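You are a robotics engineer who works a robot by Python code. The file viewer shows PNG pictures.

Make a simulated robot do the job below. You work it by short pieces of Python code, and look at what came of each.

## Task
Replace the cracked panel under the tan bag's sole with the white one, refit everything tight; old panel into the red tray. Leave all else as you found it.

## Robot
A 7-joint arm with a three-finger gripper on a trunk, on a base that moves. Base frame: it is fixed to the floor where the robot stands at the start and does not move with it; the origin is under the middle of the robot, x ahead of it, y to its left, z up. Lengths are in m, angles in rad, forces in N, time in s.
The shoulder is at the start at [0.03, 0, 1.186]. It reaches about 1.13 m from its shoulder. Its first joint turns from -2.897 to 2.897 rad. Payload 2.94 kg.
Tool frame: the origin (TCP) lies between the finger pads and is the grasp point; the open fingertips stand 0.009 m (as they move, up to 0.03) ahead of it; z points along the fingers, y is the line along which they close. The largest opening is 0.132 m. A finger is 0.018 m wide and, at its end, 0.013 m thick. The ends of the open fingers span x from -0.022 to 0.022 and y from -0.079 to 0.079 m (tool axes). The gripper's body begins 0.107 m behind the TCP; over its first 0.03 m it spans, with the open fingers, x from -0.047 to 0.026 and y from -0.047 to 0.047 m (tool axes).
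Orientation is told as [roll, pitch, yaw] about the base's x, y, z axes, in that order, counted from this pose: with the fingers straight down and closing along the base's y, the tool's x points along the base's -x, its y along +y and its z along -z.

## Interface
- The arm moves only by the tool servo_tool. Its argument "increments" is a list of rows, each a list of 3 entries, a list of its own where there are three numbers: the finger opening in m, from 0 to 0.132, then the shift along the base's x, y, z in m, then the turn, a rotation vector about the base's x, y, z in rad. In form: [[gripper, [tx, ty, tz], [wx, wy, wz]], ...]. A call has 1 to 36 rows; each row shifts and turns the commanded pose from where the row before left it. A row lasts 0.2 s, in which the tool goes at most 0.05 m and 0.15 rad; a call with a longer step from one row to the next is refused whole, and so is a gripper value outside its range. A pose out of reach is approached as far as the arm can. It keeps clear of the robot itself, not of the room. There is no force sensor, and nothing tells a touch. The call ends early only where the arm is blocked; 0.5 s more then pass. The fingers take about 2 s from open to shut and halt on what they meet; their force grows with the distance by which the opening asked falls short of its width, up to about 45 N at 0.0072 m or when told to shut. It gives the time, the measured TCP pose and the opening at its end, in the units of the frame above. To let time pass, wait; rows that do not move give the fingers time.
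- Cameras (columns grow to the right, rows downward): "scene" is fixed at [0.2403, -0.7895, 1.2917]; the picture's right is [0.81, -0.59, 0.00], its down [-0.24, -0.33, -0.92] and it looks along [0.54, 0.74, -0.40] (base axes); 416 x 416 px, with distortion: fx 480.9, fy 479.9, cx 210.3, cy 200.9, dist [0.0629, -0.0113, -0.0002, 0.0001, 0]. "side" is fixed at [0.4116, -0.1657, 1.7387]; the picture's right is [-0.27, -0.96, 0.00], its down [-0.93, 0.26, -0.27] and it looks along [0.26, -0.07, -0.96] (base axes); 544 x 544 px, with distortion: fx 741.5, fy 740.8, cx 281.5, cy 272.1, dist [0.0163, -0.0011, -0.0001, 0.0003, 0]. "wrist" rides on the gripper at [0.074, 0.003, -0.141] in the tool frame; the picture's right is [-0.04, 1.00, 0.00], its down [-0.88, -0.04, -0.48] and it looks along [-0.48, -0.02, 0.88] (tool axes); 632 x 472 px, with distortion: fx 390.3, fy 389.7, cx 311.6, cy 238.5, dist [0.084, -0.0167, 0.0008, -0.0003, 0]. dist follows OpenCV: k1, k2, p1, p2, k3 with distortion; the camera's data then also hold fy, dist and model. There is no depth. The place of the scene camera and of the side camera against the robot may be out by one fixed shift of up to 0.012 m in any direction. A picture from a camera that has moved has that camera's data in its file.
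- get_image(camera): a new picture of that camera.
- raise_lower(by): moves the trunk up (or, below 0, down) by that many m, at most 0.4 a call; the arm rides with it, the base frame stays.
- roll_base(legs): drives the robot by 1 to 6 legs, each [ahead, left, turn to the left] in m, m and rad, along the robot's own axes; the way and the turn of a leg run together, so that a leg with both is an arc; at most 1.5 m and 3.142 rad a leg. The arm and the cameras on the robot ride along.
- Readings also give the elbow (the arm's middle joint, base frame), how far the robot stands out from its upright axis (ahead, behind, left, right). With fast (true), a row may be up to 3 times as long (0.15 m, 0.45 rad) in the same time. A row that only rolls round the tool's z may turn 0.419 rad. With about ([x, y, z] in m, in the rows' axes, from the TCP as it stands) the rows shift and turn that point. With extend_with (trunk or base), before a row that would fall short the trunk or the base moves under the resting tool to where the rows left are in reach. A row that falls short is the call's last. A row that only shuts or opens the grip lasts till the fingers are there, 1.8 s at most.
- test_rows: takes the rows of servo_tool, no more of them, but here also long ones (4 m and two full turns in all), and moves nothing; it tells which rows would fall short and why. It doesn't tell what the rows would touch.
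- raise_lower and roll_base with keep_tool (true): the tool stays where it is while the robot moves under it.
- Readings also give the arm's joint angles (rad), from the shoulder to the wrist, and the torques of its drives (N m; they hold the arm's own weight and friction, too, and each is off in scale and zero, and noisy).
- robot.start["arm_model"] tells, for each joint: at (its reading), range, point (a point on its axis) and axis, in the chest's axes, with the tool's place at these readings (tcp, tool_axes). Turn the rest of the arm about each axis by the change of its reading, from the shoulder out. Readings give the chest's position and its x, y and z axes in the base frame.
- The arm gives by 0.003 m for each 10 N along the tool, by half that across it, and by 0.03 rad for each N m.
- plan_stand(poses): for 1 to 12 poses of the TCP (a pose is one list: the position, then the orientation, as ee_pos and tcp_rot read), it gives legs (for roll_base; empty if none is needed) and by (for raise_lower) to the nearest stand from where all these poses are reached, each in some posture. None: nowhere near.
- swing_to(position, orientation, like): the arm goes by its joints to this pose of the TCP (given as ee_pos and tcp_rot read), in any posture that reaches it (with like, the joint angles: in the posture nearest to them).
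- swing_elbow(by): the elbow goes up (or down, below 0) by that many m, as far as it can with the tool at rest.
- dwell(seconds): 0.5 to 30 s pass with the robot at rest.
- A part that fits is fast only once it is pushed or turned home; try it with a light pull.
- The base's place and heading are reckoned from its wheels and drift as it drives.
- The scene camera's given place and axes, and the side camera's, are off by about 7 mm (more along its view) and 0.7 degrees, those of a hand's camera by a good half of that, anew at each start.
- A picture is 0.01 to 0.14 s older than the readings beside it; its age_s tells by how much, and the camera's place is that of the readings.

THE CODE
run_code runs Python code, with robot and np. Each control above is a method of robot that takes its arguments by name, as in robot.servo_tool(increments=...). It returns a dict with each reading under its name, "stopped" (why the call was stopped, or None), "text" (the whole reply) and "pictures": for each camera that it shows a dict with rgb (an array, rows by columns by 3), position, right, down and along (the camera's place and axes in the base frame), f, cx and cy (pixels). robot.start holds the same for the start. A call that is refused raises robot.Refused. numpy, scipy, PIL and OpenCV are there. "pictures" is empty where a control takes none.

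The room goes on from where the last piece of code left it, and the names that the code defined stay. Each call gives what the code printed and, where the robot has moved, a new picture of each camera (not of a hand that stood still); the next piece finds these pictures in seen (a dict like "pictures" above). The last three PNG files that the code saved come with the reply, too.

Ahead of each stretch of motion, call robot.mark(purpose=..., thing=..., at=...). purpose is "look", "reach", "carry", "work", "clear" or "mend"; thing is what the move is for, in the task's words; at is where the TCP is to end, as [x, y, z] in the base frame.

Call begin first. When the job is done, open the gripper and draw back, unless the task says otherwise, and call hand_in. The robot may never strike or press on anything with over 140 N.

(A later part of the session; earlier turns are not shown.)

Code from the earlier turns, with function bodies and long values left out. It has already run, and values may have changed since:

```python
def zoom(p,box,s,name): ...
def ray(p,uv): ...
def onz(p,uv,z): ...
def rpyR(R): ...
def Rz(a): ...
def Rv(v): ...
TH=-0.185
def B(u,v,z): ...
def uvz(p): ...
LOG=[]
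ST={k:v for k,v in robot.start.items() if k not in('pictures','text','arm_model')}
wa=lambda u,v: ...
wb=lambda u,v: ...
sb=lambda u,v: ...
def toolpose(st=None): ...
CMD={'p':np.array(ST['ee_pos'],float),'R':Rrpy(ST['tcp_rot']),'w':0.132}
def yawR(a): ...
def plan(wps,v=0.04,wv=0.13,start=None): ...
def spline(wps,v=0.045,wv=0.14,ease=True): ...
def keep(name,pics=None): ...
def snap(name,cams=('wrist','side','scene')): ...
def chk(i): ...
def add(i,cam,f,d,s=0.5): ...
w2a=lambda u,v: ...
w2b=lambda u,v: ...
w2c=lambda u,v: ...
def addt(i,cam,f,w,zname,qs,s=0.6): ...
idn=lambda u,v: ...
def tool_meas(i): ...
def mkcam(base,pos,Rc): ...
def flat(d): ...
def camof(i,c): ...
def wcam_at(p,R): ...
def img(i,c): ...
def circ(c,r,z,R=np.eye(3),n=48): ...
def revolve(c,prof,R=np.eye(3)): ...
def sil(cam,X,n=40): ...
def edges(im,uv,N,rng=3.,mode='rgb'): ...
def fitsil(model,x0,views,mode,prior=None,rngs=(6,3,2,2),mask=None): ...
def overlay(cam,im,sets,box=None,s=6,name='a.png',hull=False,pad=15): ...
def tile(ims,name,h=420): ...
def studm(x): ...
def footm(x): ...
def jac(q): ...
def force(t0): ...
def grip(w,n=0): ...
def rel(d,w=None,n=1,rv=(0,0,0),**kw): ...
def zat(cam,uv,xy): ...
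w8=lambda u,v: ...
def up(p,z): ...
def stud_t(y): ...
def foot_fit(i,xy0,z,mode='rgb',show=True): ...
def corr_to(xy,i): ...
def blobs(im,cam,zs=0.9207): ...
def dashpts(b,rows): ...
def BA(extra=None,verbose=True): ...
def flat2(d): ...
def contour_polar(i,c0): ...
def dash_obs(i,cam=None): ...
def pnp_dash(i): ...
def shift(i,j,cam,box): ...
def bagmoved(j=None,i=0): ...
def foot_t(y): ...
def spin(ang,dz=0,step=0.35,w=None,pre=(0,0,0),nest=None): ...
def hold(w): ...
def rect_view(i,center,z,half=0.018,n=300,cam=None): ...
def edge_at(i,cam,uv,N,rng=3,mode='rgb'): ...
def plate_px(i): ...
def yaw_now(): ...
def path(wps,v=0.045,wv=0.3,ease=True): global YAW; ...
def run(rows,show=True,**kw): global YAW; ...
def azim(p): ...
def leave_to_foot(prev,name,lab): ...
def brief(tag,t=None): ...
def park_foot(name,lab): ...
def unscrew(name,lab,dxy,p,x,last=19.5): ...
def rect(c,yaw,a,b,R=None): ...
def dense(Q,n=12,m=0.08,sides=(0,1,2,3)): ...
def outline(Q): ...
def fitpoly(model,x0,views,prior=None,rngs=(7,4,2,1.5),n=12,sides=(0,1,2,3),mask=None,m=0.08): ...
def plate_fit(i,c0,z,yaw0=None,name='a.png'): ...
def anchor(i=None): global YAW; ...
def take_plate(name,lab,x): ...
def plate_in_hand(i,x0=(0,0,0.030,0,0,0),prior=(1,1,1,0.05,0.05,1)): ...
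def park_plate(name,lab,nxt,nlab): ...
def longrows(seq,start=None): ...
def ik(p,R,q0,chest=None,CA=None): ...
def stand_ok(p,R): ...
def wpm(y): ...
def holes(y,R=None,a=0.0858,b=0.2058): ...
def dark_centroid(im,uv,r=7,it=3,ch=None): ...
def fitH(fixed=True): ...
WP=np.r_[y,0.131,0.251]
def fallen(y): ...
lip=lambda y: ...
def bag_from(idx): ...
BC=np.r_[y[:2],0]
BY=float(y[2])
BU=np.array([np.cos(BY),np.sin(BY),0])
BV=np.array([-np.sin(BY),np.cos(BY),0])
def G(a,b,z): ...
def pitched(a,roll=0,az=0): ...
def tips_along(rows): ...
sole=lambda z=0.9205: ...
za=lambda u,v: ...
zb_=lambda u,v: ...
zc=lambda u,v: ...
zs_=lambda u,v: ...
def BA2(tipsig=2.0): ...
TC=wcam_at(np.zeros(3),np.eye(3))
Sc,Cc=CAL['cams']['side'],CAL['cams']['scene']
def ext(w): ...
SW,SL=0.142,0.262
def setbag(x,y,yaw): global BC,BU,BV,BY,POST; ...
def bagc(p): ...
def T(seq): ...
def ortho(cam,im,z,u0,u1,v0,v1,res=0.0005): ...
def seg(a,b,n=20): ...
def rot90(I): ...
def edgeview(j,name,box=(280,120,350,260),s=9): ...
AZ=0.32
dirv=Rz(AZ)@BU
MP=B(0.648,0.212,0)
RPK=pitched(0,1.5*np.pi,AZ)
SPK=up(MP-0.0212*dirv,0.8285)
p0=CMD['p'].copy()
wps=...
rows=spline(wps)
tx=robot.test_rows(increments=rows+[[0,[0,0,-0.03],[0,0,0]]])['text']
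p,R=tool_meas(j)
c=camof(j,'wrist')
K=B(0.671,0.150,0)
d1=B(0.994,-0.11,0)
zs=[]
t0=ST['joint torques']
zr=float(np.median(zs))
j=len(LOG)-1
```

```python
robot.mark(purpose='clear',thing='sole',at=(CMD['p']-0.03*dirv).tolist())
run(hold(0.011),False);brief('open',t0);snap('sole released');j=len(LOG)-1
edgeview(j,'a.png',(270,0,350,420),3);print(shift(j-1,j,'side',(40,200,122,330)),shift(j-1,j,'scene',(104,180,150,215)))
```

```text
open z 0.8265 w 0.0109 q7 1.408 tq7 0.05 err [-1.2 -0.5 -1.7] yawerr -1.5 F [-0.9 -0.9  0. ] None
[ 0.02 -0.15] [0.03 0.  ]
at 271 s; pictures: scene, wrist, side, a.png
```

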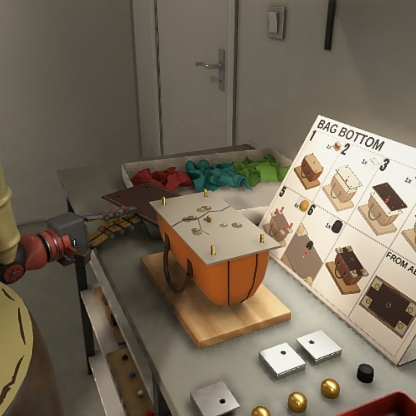

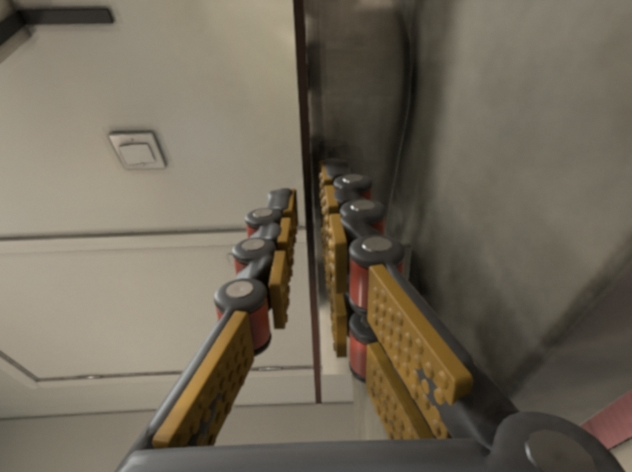

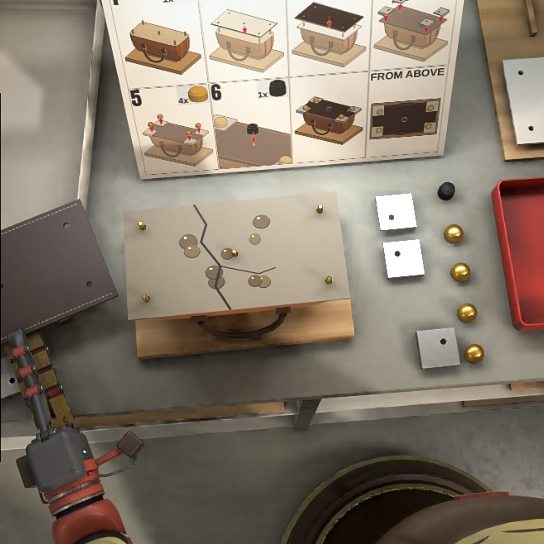

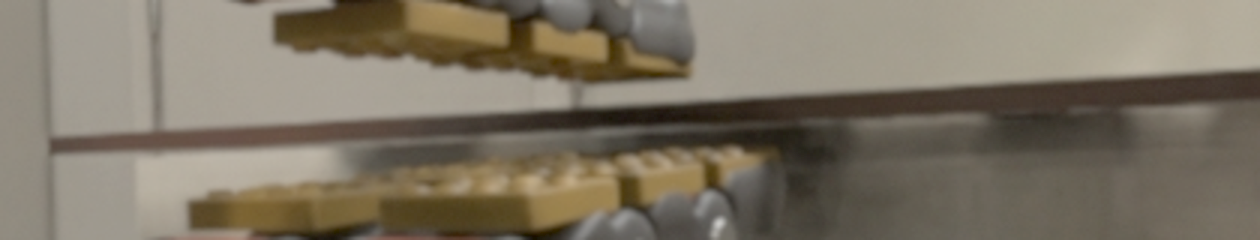

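```python
SOLE_P,SOLE_R=tool_meas(j);SOLE_J=j;SOLE_CMDR=CMD['R'].copy()
ZP=0.9192
xo,e=fitpoly(lambda y:rect([y[0],y[1],ZP],y[2],y[3],y[4]),[BC[0],BC[1],BY,0.13,0.25],[(Sc,img(j,'side')),(Cc,img(j,'scene'))],rngs=(3,2,1.5),n=20);print(xo,bagc(np.r_[xo[:2],0]),xo[2]-BY,e)
p,R=anchor();RD=yawR(xo[2]+np.pi/2);OP=np.r_[xo[:2],0]
robot.mark(purpose='reach',thing='cracked panel',at=up(OP,0.921).tolist())
wps=[(p-0.024*dirv,None,0.011,0.012),(p-0.03*dirv+[0,0,0.04],None,0.011,0.03),(B(0.60,0.12,0.97),pitched(0.55,1.5*np.pi,0.2),0.132),(G(-0.02,0.04,1.0),pitched(1.25,1.5*np.pi,0.05),0.132),(up(OP,0.975),RD,0.132),(up(OP,0.952),RD,0.132,0.015)]
rows=spline(wps);tx=robot.test_rows(increments=rows)['text'];print(len(rows),tx)
def clear_along(rows):
    p,R=CMD['p'].copy(),CMD['R'].copy()
    for gw,t,w in rows:
        p=p+t;R=Rv(w)@R;pts=np.array([p+R@np.array([sx*0.022,sy*(gw/2+0.016),ext(gw)]) for sx in(-1,1) for sy in(-1,1)]);k=np.argmin(pts[:,2]);print(uvz(pts[k]).round(3),end=' ')
clear_along(rows)
```

```text
[ 0.6774 -0.1924 -0.1789  0.1302  0.2501] [0.0014 0.0002 0.    ] 0.0004075551714221026 0.12676855394175846
18 every row is in reach
[0.642 0.232 0.806] [0.631 0.228 0.806] [0.623 0.225 0.818] [0.616 0.176 0.786] [0.605 0.155 0.809] [0.594 0.135 0.835] [0.583 0.115 0.861] [0.572 0.095 0.889] [0.574 0.07  0.904] [0.579 0.042 0.916] [0.585 0.015 0.929] [ 0.593 -0.011  0.943] [ 0.601 -0.038  0.958] [ 0.608 -0.058  0.965] [ 0.613 -0.073  0.966] [ 0.783 -0.042  0.965] [ 0.783 -0.042  0.95 ] [ 0.783 -0.042  0.943]
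at 271 s; pictures: scene, wrist, side
```

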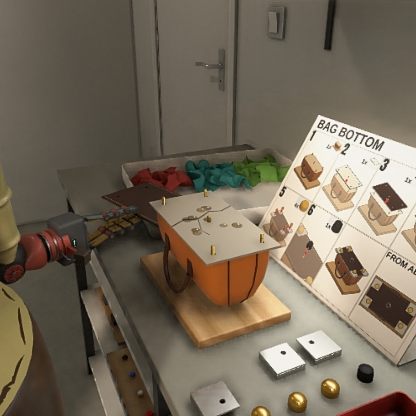

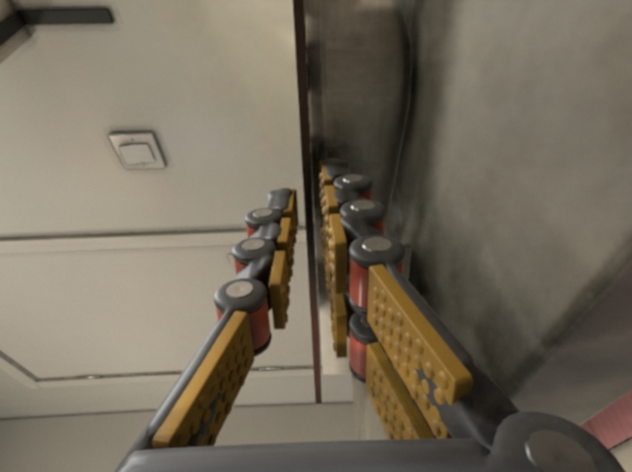

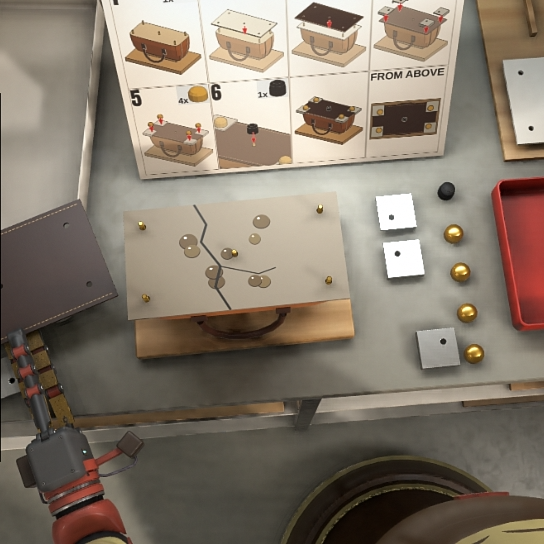

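```python
for k in range(7): rows[k][0]=0.011
run(rows);YAW=float(rpyR(CMD['R'])[2]);snap('over old panel');j=len(LOG)-1;c=camof(j,'wrist');p,R=tool_meas(j)
PW,PLn=0.130,0.250
def panel_fit(j,x0,z,sides=(1,2,3),name='a.png',free_z=True):
    c=camof(j,'wrist');m=lambda y:rect([y[0],y[1],y[3]],y[2],PW,PLn)
    def msk(cam,uv):
        fl=(uv[:,0]<175)&(uv[:,1]>195)&(uv[:,1]<440)&(uv[:,0]<175-(uv[:,1]-250)*0.8);fr=(uv[:,0]>445)&(uv[:,1]>155)&(uv[:,0]>445+(uv[:,1]-290)*0.7)
        return ~(fl|fr)&(uv[:,1]<435)
    x,e=fitpoly(m,np.r_[x0[:3],z],[(c,img(j,'wrist'))],prior=[1,1,1,0.002 if free_z else 1e-5],n=40,m=0.02,sides=sides,mask=msk,rngs=(6,3,2,1.5))
    overlay(c,img(j,'wrist'),[outline(m(x))[20:]],box=(0,0,632,472),s=2,name=name);return x,e
x,e=panel_fit(j,xo,ZP);print(x,e,'in tool',R.T@(np.r_[x[:2],x[3]]-p),'yaw off',x[2]+np.pi/2-rpyR(R)[2])
```

```text
t 275.3 pos [0.6794, -0.1921, 0.9523] uvz [ 0.7031 -0.0638  0.9523] rot [0.005, -0.001, 1.387] w 0.1319 stop None 
  q [-0.531, 0.478, 0.129, 1.948, 0.002, 0.583, -1.058] tq [0.12, -19.87, -21.72, -8.33, 0.0, -0.21, -0.02]
  meas-cmd mm [2.0007 0.3028 0.3   ] mrad [ 1.8854  4.7377 -4.8881]
[ 0.6773 -0.1908 -0.1787  0.9185] 0.07039750321905558 in tool [-0.0004  0.001   0.0341] yaw off 0.004305034204303615
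at 275 s; pictures: scene, wrist, side, a.png
```

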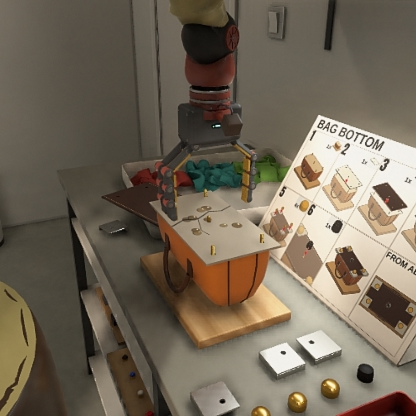

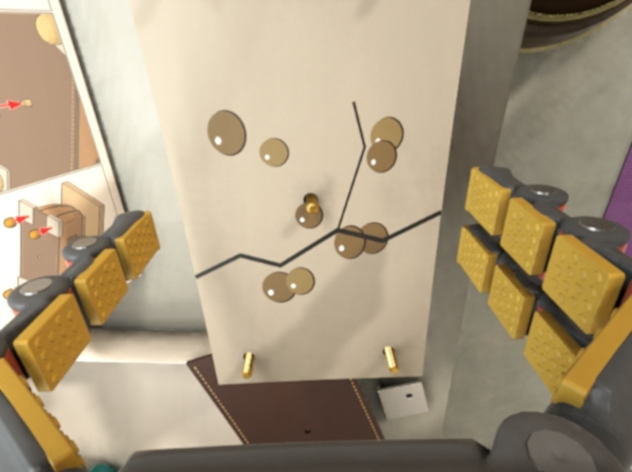

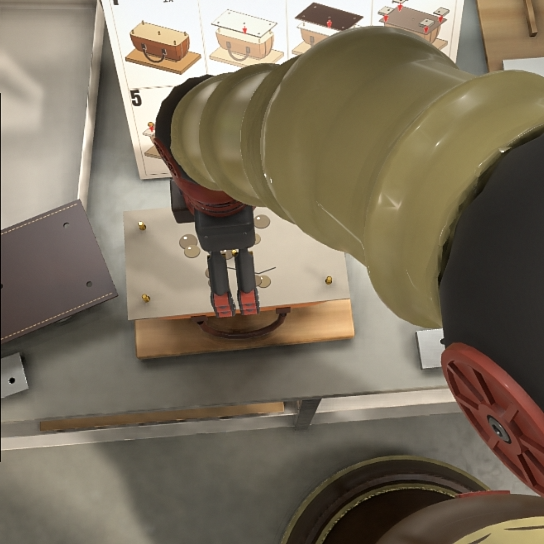

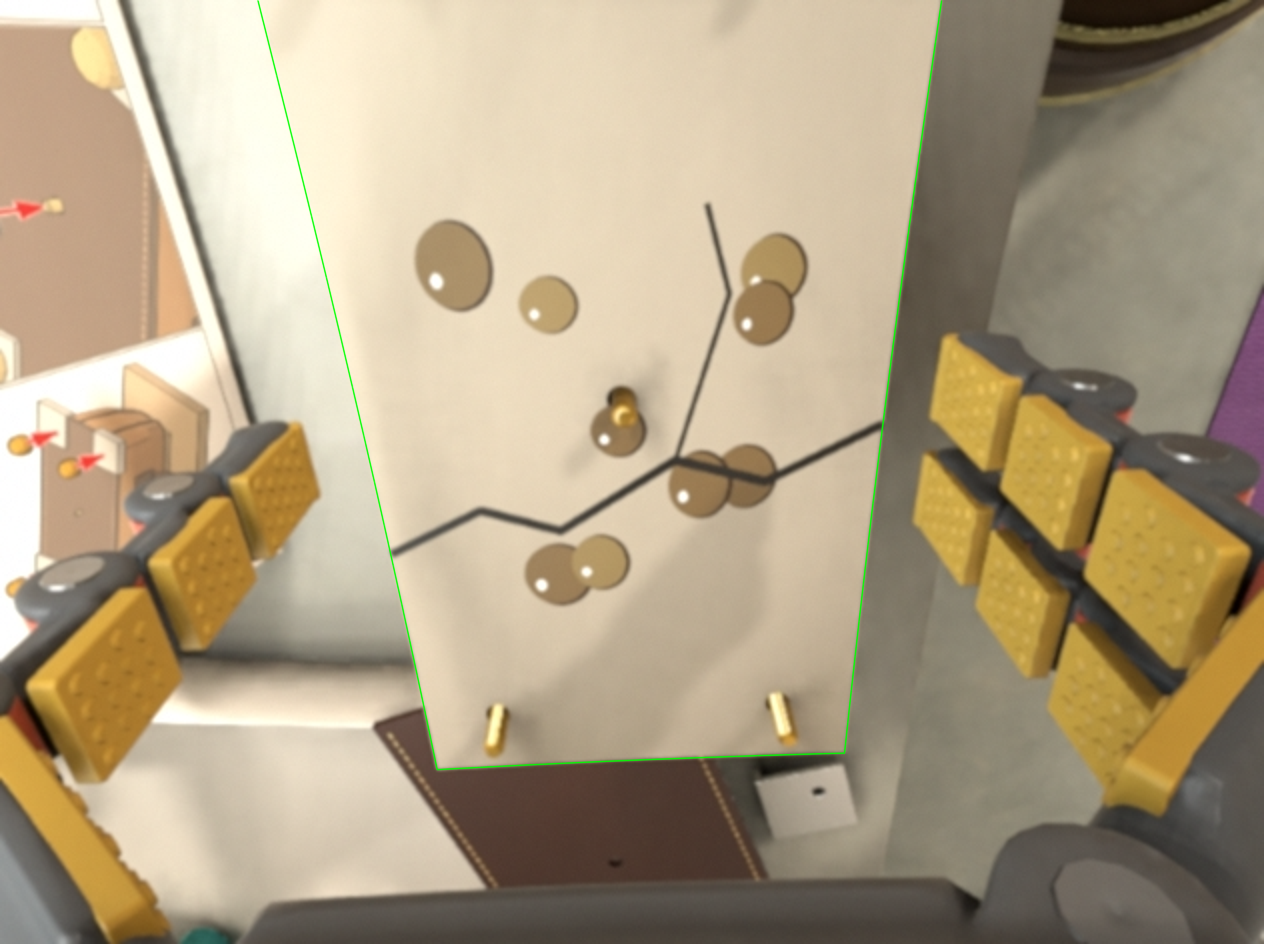

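```python
def panel_tool(j,z0,name='a.png',x0=(0,0,0),sides=(1,2,3)):
    """panel's top face in the tool frame: x, y, z, roll about z; long side along the tool's x"""
    m=lambda y:rect(y[:3],0,PW,PLn,R=Rv([y[4],y[5],0])@Rz(y[3]+np.pi/2))
    def msk(cam,uv):
        fl=(uv[:,1]>200)&(uv[:,0]<np.interp(uv[:,1],[200,250,290,472],[158,168,140,100]))&(uv[:,0]<170);fr=(uv[:,1]>158)&(uv[:,0]>np.interp(uv[:,1],[158,260,300,472],[466,450,480,520]))
        return ~(fl|fr)&(uv[:,1]<435)
    x,e=fitpoly(m,[x0[0],x0[1],z0,x0[2],0,0],[(TC,img(j,'wrist'))],prior=[1,1,0.003,1,0.004,0.004],n=40,m=0.02,sides=sides,mask=msk,rngs=(7,3,2,1.5))
    if name: overlay(TC,img(j,'wrist'),[outline(m(x))],box=(0,0,632,472),s=2,name=name)
    return x,e
x,e=panel_tool(j,0.034,None);print(x*1000,e)
p,R=anchor();t0=ST['joint torques']
d=R@np.array([x[0],x[1],0]);d[2]=-(x[2]-0.0112)
run(path([(p+d,YAW-x[3],0.132,0.008)]),False);brief('low',t0);snap('old panel low');j=len(LOG)-1
x,e=panel_tool(j,0.0112);print(x*1000,e)
```

```text
[-0.307   1.045  34.0504 -4.2679  3.2068 -0.9396] 0.0719242062499319
low z 0.9297 w 0.1319 q7 -1.054 tq7 -0.04 err [ 0.6 -1.  -0. ] yawerr -8.2 F [-1.2 -0.3  2. ] None
[-0.3538 -0.3173 10.3802 -4.2631  5.2469 -0.77  ] 0.0749890283680088
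at 277 s; pictures: scene, wrist, side, a.png
```

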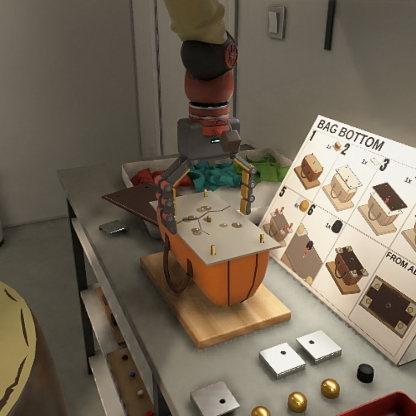

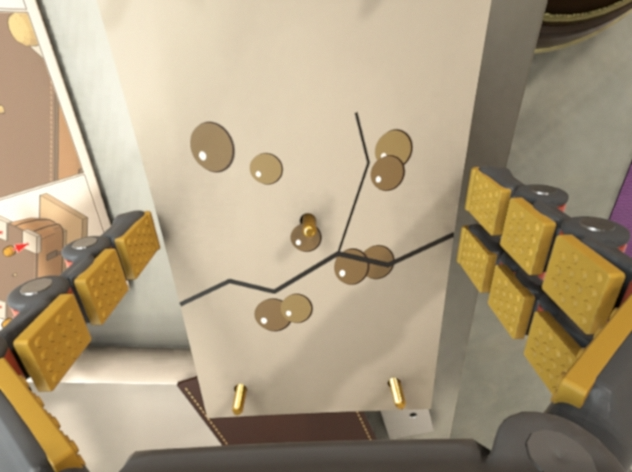

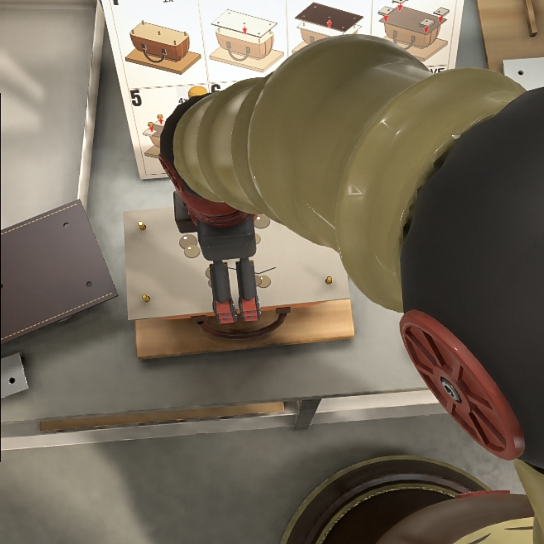

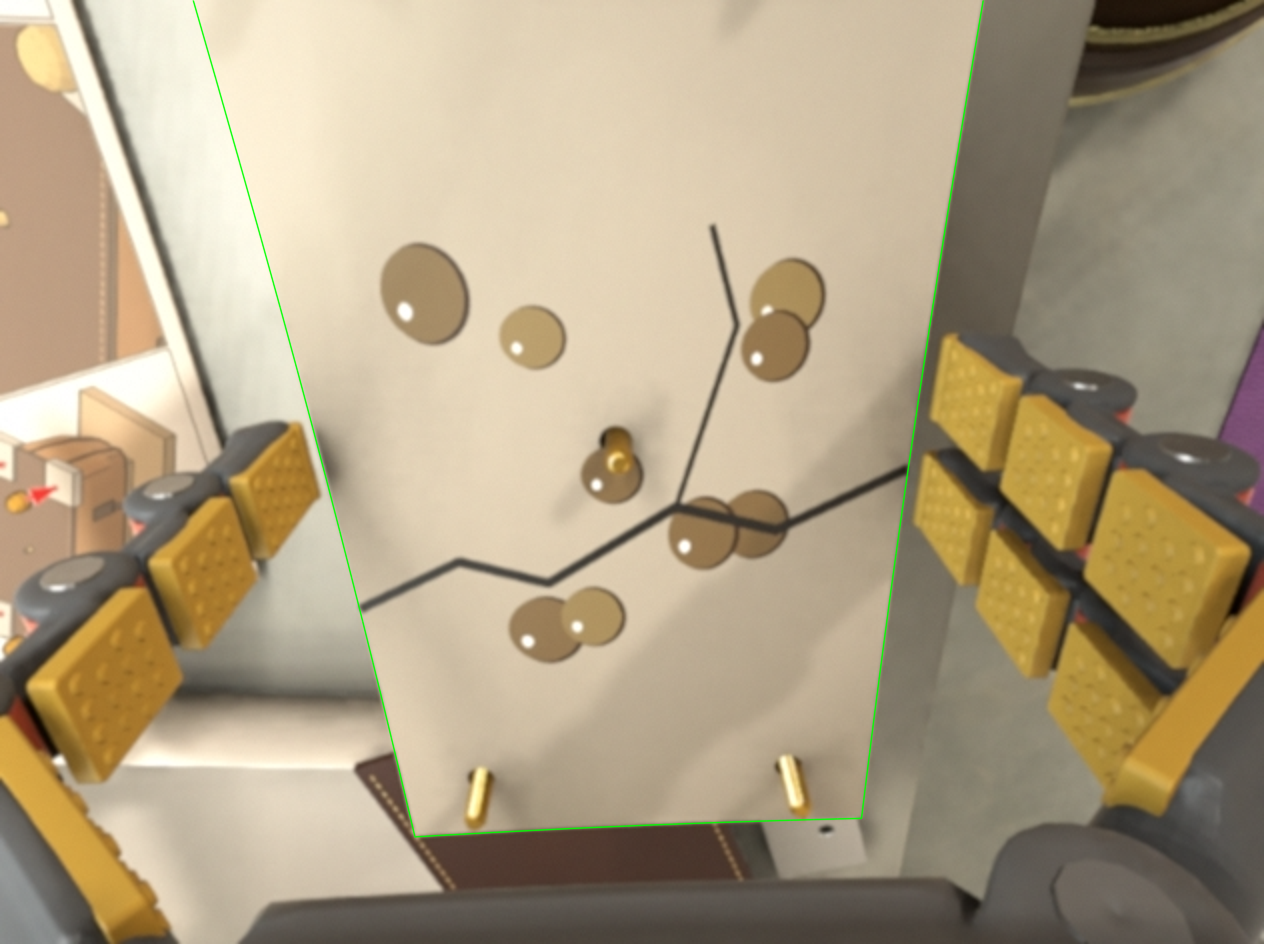

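```python
R=CMD['R'];t0=ST['joint torques']
d=R@np.array([0,-0.00045,0])
run([[0.132,(d+[0,0,-0.0005]).tolist(),[0,0,0.004]]]+[[0.132,[0,0,-0.0028],[0,0,0]]]*3,False);brief('down',t0);snap('old panel around');j=len(LOG)-1
x,e=panel_tool(j,0.002);print(x*1000,e)
```

```text
down z 0.9216 w 0.1319 q7 -1.063 tq7 0.02 err [-0.9 -1.1  0.8] yawerr -4.2 F [ 0.   0.4 -0.1] None
[-0.1433  0.1655  2.3496  3.9121  3.6997 -1.2435] 0.08858132927679208
at 278 s; pictures: scene, wrist, side, a.png
```

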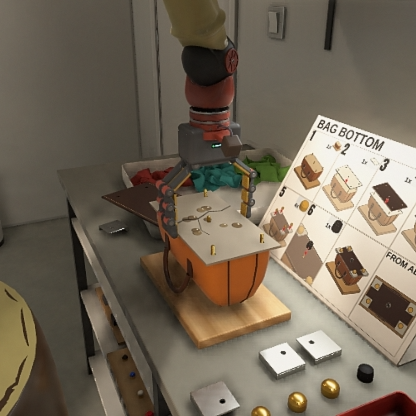

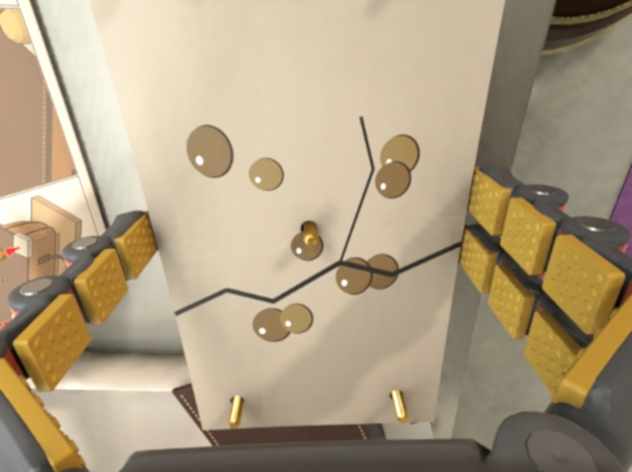

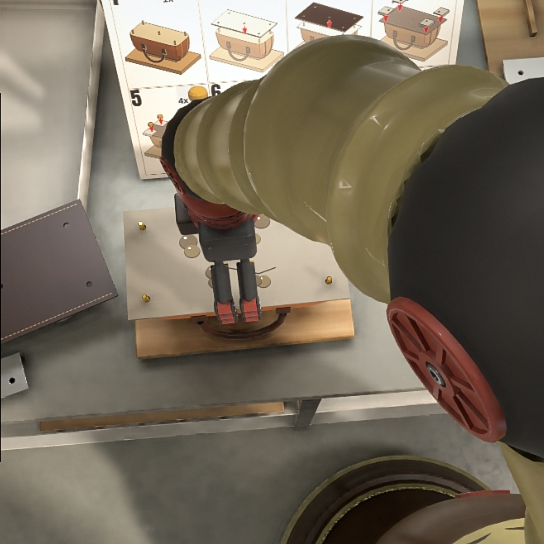

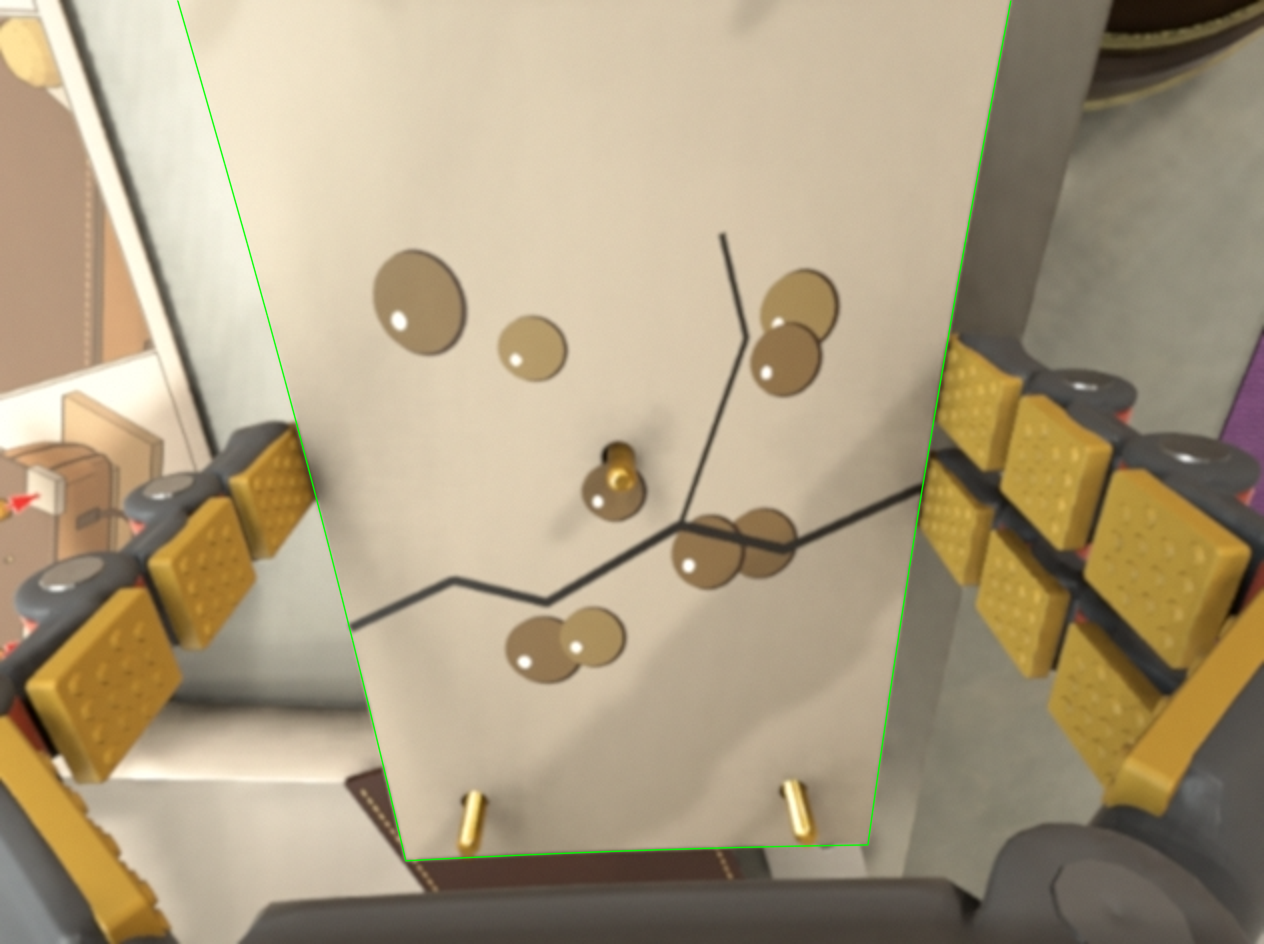

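```python
robot.mark(purpose='work',thing='cracked panel: lift off the posts',at=(CMD['p']+[0,0,0.03]).tolist())
run([[0.124,[0,0,-0.0005],[0,0,0]]]+hold(0.124)*3,False);brief('grip',t0);snap('old panel gripped');print(panel_tool(len(LOG)-1,0.002,None)[0]*1000)
run(path([(CMD['p']+[0,0,0.026],None,None,0.005)]),False);brief('lift',t0);snap('old panel lifted');j=len(LOG)-1;print(panel_tool(j,0.002,None)[0]*1000);bagmoved()
for z in(0.808,0.813):
    print(z,[uvz(onz(camof(i,'wrist'),q,z)).round(3) for i,q in[(8,(26,413)),(8,(247,199)),(1,(163,3)),(1,(194,196)),(101,(342,365)),(38,(113,5)),(38,(183,345))]])
```

```text
grip z 0.9217 w 0.1298 q7 -1.066 tq7 -0.06 err [-0.8 -0.8  1.4] yawerr -3.2 F [ 0.2  0.9 -2. ] None
[ 0.3302  0.1833  2.1635  3.2432  8.6242 -1.663 ]
lift z 0.9461 w 0.1298 q7 -1.07 tq7 0.03 err [-0.5 -1.6 -0.2] yawerr -6.2 F [ 0.8 -0.2  0.1] None
[ 0.1551  0.1494  2.2221  2.9909  7.1111 -0.4337]
board NR [-0.37  0.64] board FR [-0.03  0.58] bag [-0.2   0.57] ref tray [-0.03 -0.03]
0.808 [array([ 0.795, -0.735,  0.808]), array([ 0.8  , -0.416,  0.808]), array([ 0.607, -0.407,  0.808]), array([ 0.804, -0.419,  0.808]), array([ 0.606, -0.4  ,  0.808]), array([ 0.663, -0.412,  0.808]), array([ 0.807, -0.419,  0.808])]
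0.813 [array([ 0.795, -0.727,  0.813]), array([ 0.799, -0.414,  0.813]), array([ 0.608, -0.405,  0.813]), array([ 0.802, -0.417,  0.813]), array([ 0.605, -0.394,  0.813]), array([ 0.664, -0.41 ,  0.813]), array([ 0.803, -0.417,  0.813])]
at 281 s; pictures: scene, wrist, side
```

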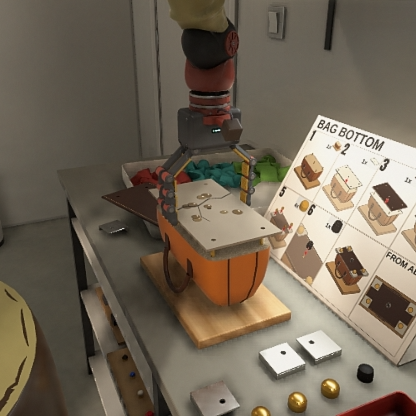

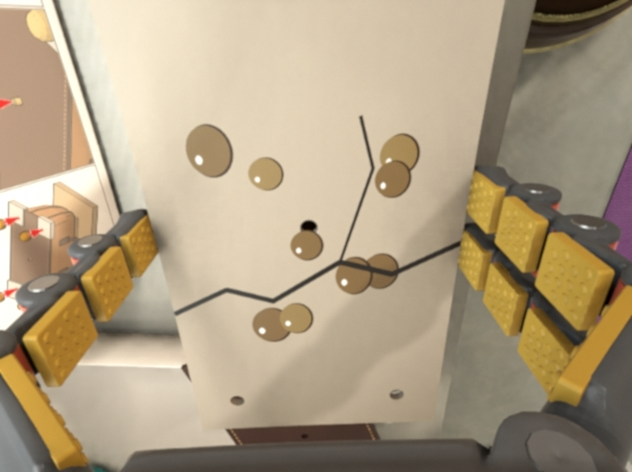

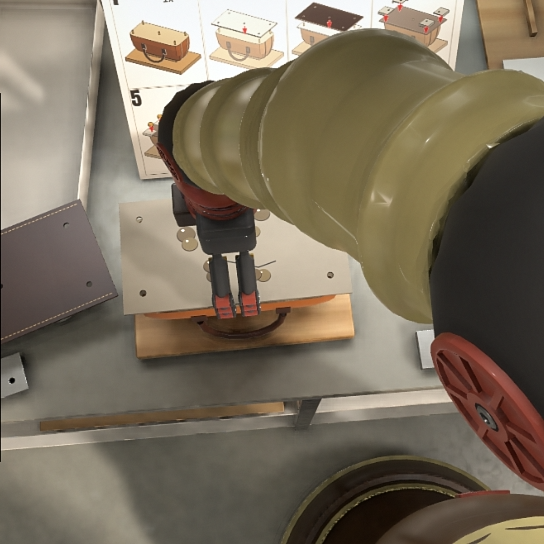

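```python
anchor();TRC=B(0.698,-0.570,0);p0=CMD['p'].copy();yt=TH-0.04+np.pi/2
robot.mark(purpose='carry',thing='cracked panel into the red tray',at=up(TRC,0.796).tolist())
rows=path([(up(p0,0.965),None,None,0.015),(B(0.70,-0.36,0.965),yt,None,0.04),(B(0.698,-0.52,0.92),None,None,0.04),(up(TRC,0.87),None,None,0.03),(up(TRC,0.845),None,None,0.02)])
tx=robot.test_rows(increments=rows+[[0.124,[0,0,-0.05],[0,0,0]]])['text'];print(tx)
if 'every row' in tx:
    run(rows);snap('over red tray');j=len(LOG)-1;p,R=tool_meas(j)
    sets=[outline(rect(up(TRC,0.81),TH-0.04,0.2,0.316)),outline(rect(up(p,0.785),TH-0.04,0.13,0.25))]
    overlay(camof(j,'wrist'),img(j,'wrist'),[s[20:] for s in sets],box=(0,0,632,472),s=2)
```

```text
every row is in reach
t 286.1 pos [0.5816, -0.6905, 0.845] uvz [ 0.6987 -0.5717  0.845 ] rot [-0.001, 0.0, 1.344] w 0.1298 stop None 
  q [0.476, 0.59, 0.302, 1.88, 0.002, 0.363, -2.019] tq [-0.38, -21.76, -22.27, -5.85, 0.16, -0.17, 0.04]
  meas-cmd mm [ 0.36   -1.8317  0.    ] mrad [-0.224  -0.9746 -1.7963]
at 286 s; pictures: scene, wrist, side, a.png
```

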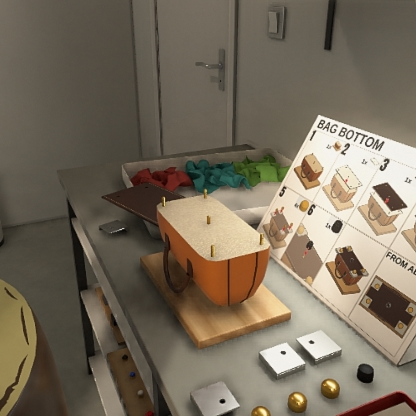

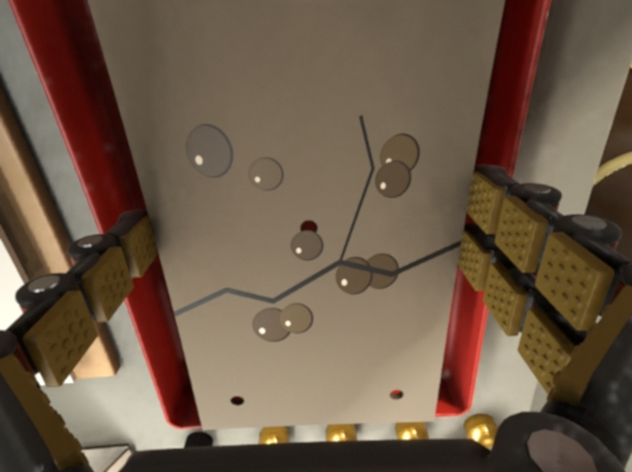

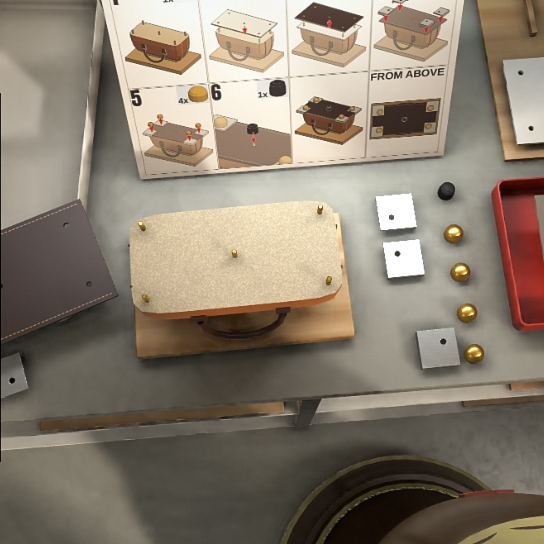

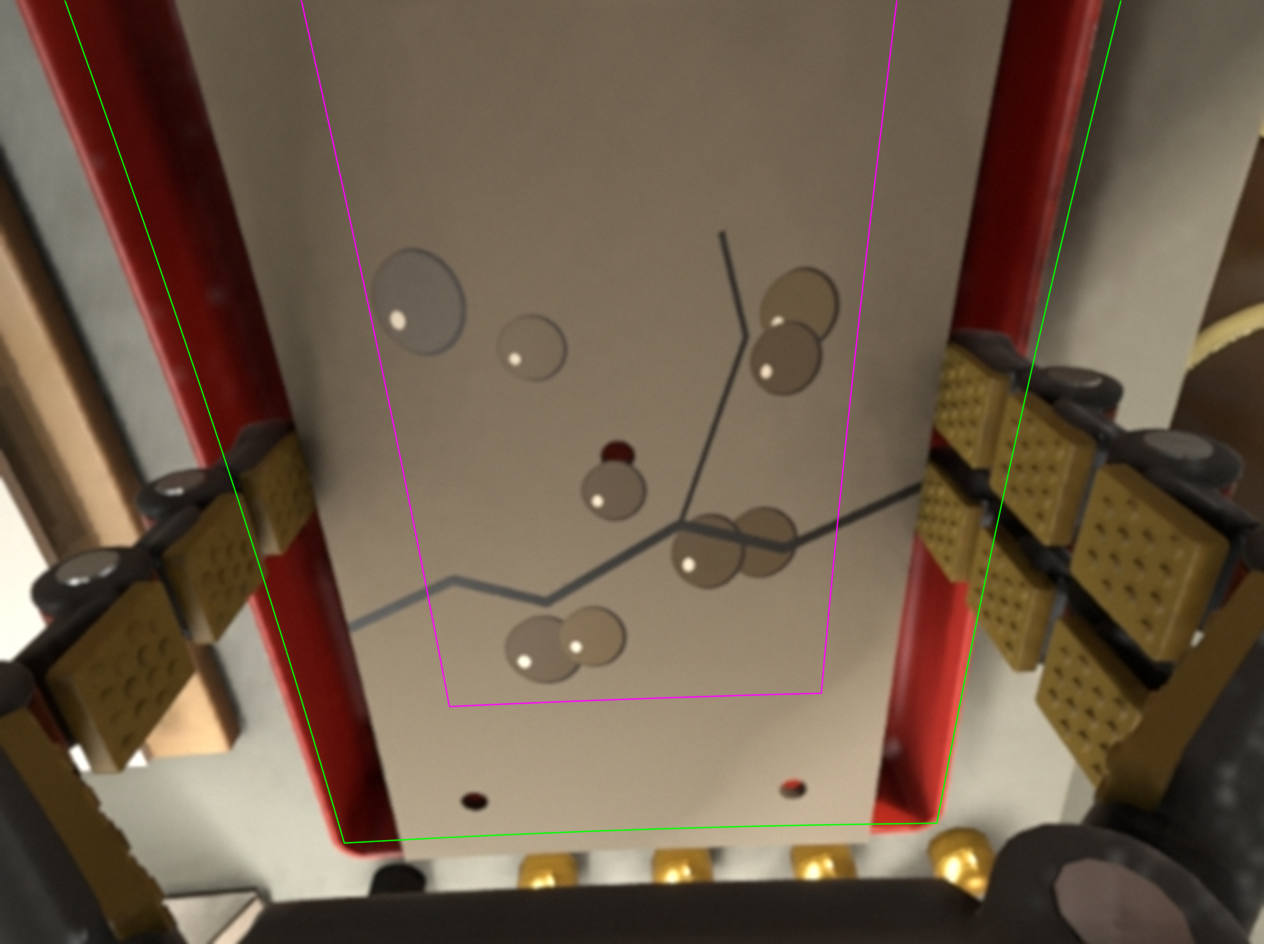

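```python
p,R=anchor();t0=ST['joint torques'];TRC=B(0.703,-0.570,0)
run(path([(up(TRC,0.825),YAW+0.022,None,0.015),(up(TRC,0.803),None,None,0.015),(up(TRC,0.7948),None,None,0.006)]),False);brief('down',t0);snap('old panel in tray')
robot.mark(purpose='clear',thing='cracked panel',at=up(TRC,0.85).tolist())
run(hold(0.132),False);brief('open',t0);snap('old panel released')
WC=np.r_[WP[:2],0];ZW=0.8043;yw=WP[3]+np.pi/2
robot.mark(purpose='reach',thing='white panel',at=up(WC,0.807).tolist())
rows=path([(up(TRC,0.812),None,0.132,0.01),(up(TRC,0.85),None,None,0.025),(up(0.5*(TRC+WC),0.865),yw,None),(up(WC,0.855),None,None),(up(WC,0.838),None,None,0.015)])
tx=robot.test_rows(increments=rows+[[0.132,[0,0,-0.035],[0,0,0]]])['text'];print(tx)
if 'every row' in tx:
    run(rows);snap('over white');j=len(LOG)-1;x,e=panel_tool(j,0.034);print(x*1000,e)
```

```text
down z 0.7942 w 0.1298 q7 -2.032 tq7 -0.02 err [-1.2 -0.4 -0.6] yawerr -8.8 F [-0.8  2.4  1.7] None
open z 0.7945 w 0.132 q7 -2.032 tq7 -0.02 err [-1.2 -0.5 -0.3] yawerr -8.8 F [-1.  -0.3  1.6] None
every row is in reach
t 291.0 pos [0.7967, -0.742, 0.8361] uvz [ 0.9196 -0.5828  0.8361] rot [0.001, 0.0, 1.368] w 0.132 stop None 
  q [0.346, 0.977, 0.136, 1.264, 0.002, 0.761, -1.911] tq [-0.17, -30.79, -27.67, -9.91, 0.1, -0.3, -0.01]
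  meas-cmd mm [-1.1551  0.4112 -1.9   ] mrad [ 0.2003  0.9797 -2.256 ]
[-0.0792 -1.0598 30.6033 -4.0198  0.868   0.3039] 0.062194674568388564
at 291 s; pictures: scene, wrist, side, a.png
```

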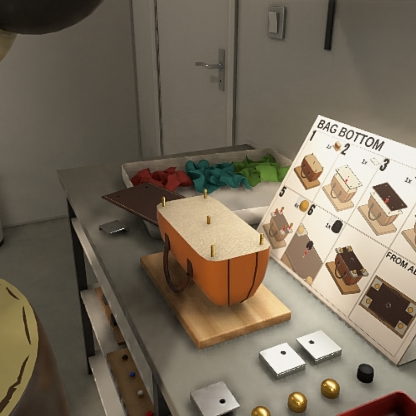

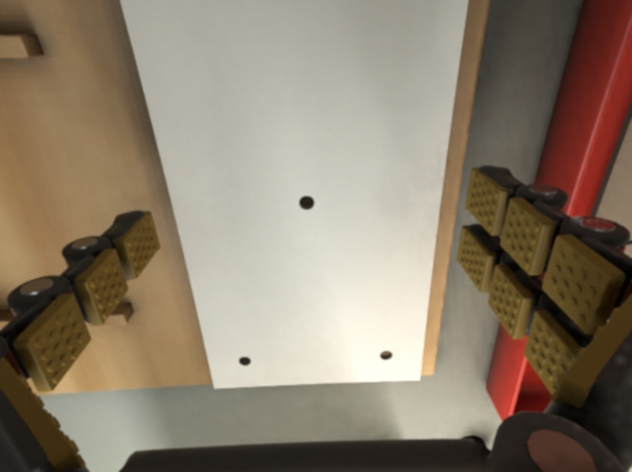

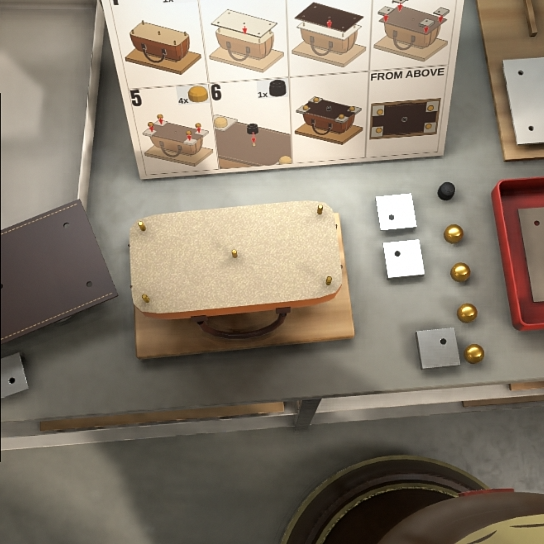

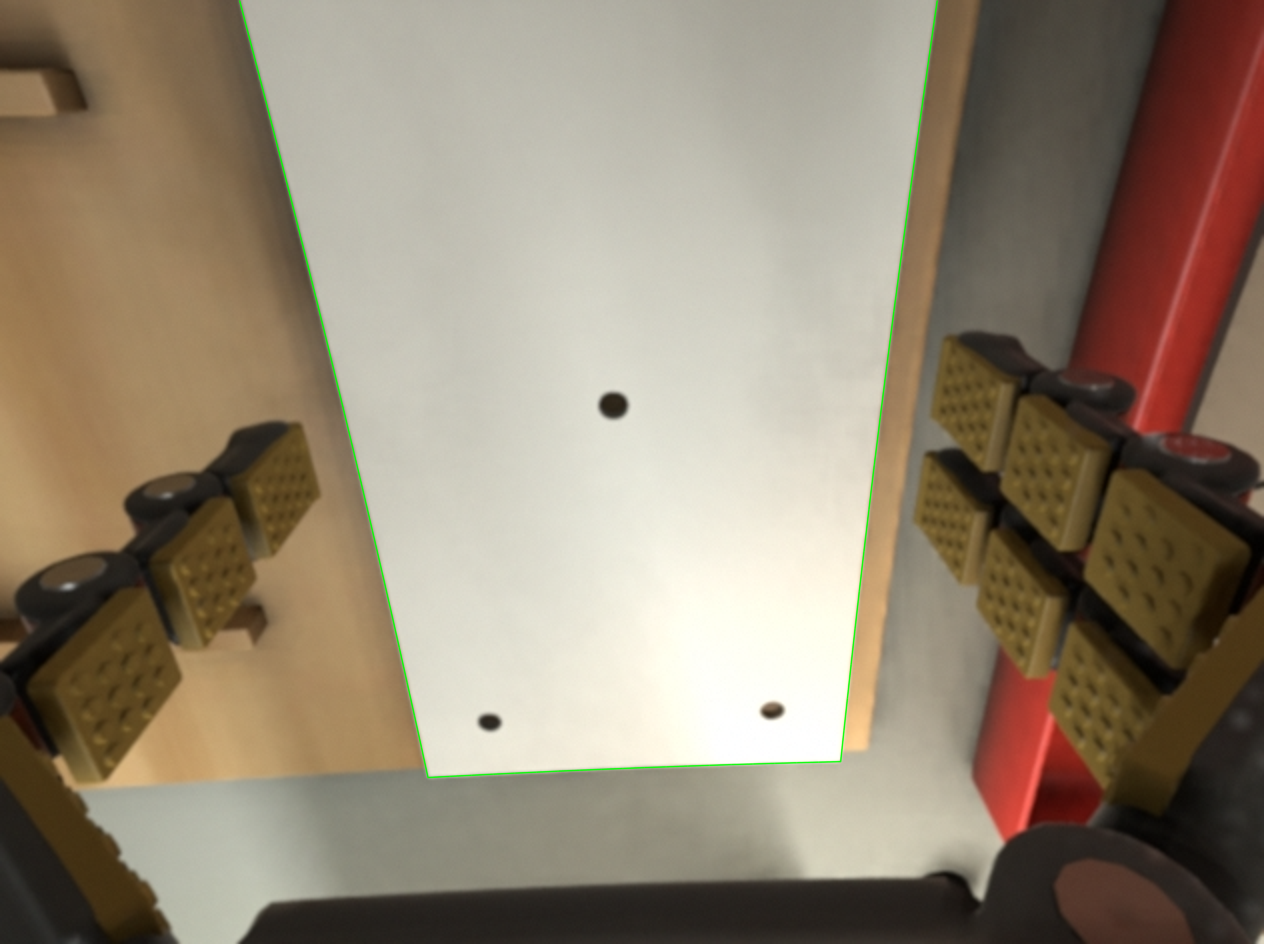

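```python
p,R=anchor();t0=ST['joint torques']
d=R@np.array([x[0]-0.0002,x[1]-0.00015,0]);d[2]=-(x[2]-0.0115)
run(path([(p+d,YAW-(x[3]-0.003),0.132,0.008)]),False);brief('low',t0);snap('white low');j=len(LOG)-1
x,e=panel_tool(j,0.0112);print(x*1000,e)
```

```text
low z 0.8165 w 0.132 q7 -1.922 tq7 0.02 err [ 1.3 -0.1 -0.9] yawerr 1.7 F [-0.3  0.1 -0.5] None
[ 0.2947  1.2377 11.2711  5.7908  2.1775  2.2511] 0.06893043783037456
at 292 s; pictures: scene, wrist, side, a.png
```

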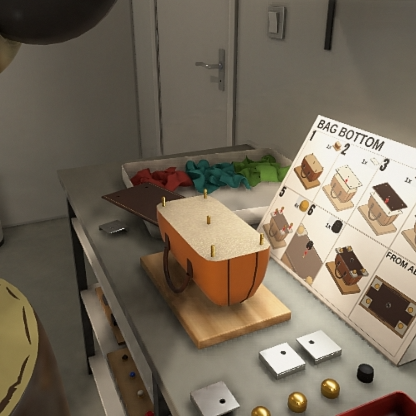

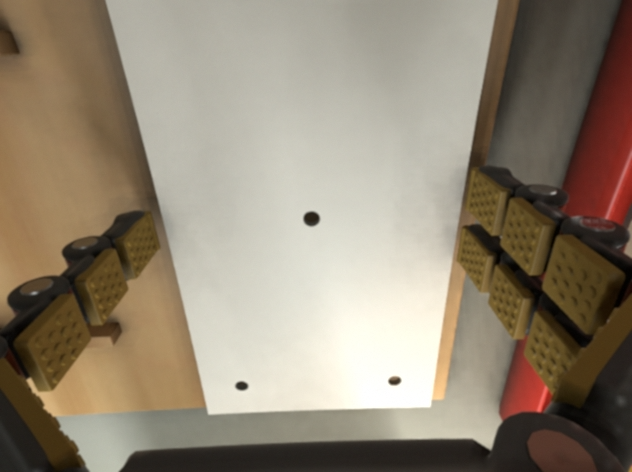

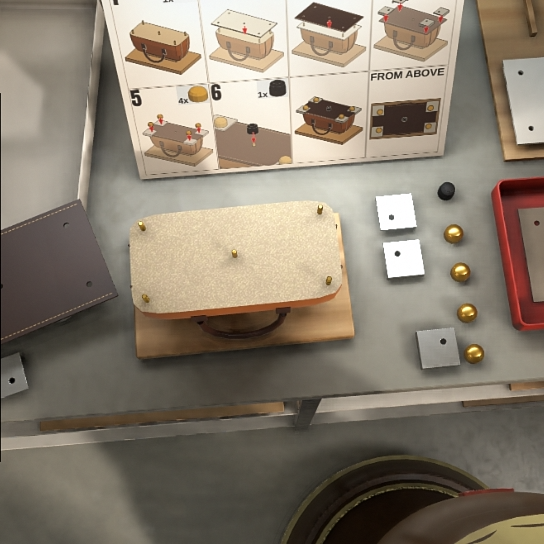

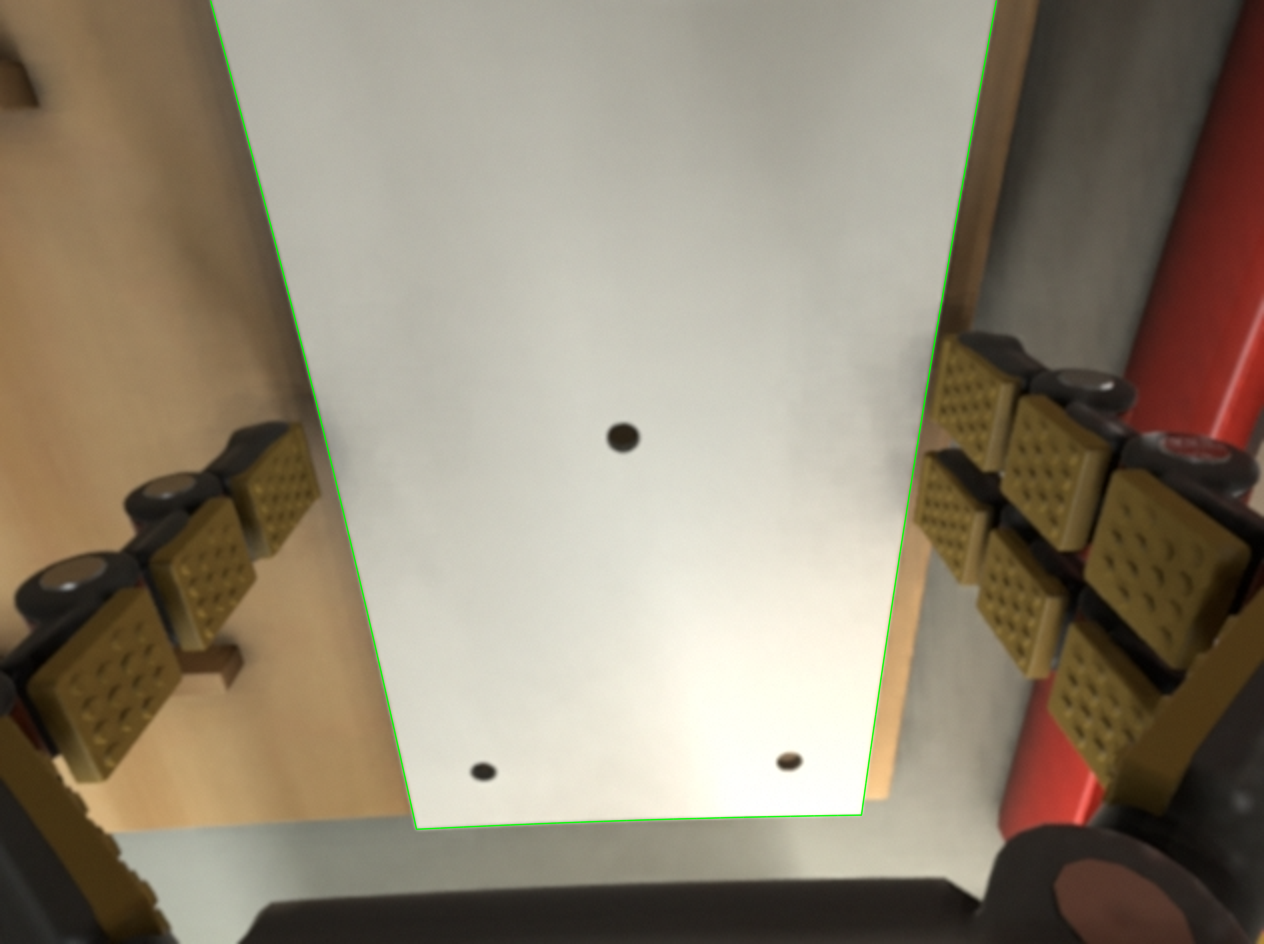

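```python
for it in range(3):
    if abs(x[1]-0.00015)<0.00045: break
    d=CMD['R']@np.array([0,x[1]-0.00015,0]);d[2]=-min(0.001,max(0,x[2]-0.0098))
    run([[0.132,d.tolist(),[0,0,0]]],False);snap('white adj');x,e=panel_tool(len(LOG)-1,x[2],None);print(x*1000,e)
if abs(x[1]-0.00015)<0.00045:
    d=CMD['R']@np.array([0,x[1]-0.00015,0])*0.5;dz=x[2]-0.002
    run([[0.132,(d+[0,0,-dz/3]).tolist(),[0,0,0]]]+[[0.132,[0,0,-dz/3],[0,0,0]]]*2,False);brief('down',t0);snap('white around');x,e=panel_tool(len(LOG)-1,0.002);print(x*1000,e)
```

```text
[ 0.245   0.3997 11.2308  5.065   1.1836  2.1427] 0.06720108225034238
down z 0.8071 w 0.132 q7 -1.922 tq7 -0.05 err [-0.5 -1.1 -0.1] yawerr 1.7 F [-0.6  0.   1. ] None
[ 0.4365 -0.3757  1.4698  5.2612  3.6511  2.5092] 0.0574201355187256
at 294 s; pictures: scene, wrist, side, a.png
```

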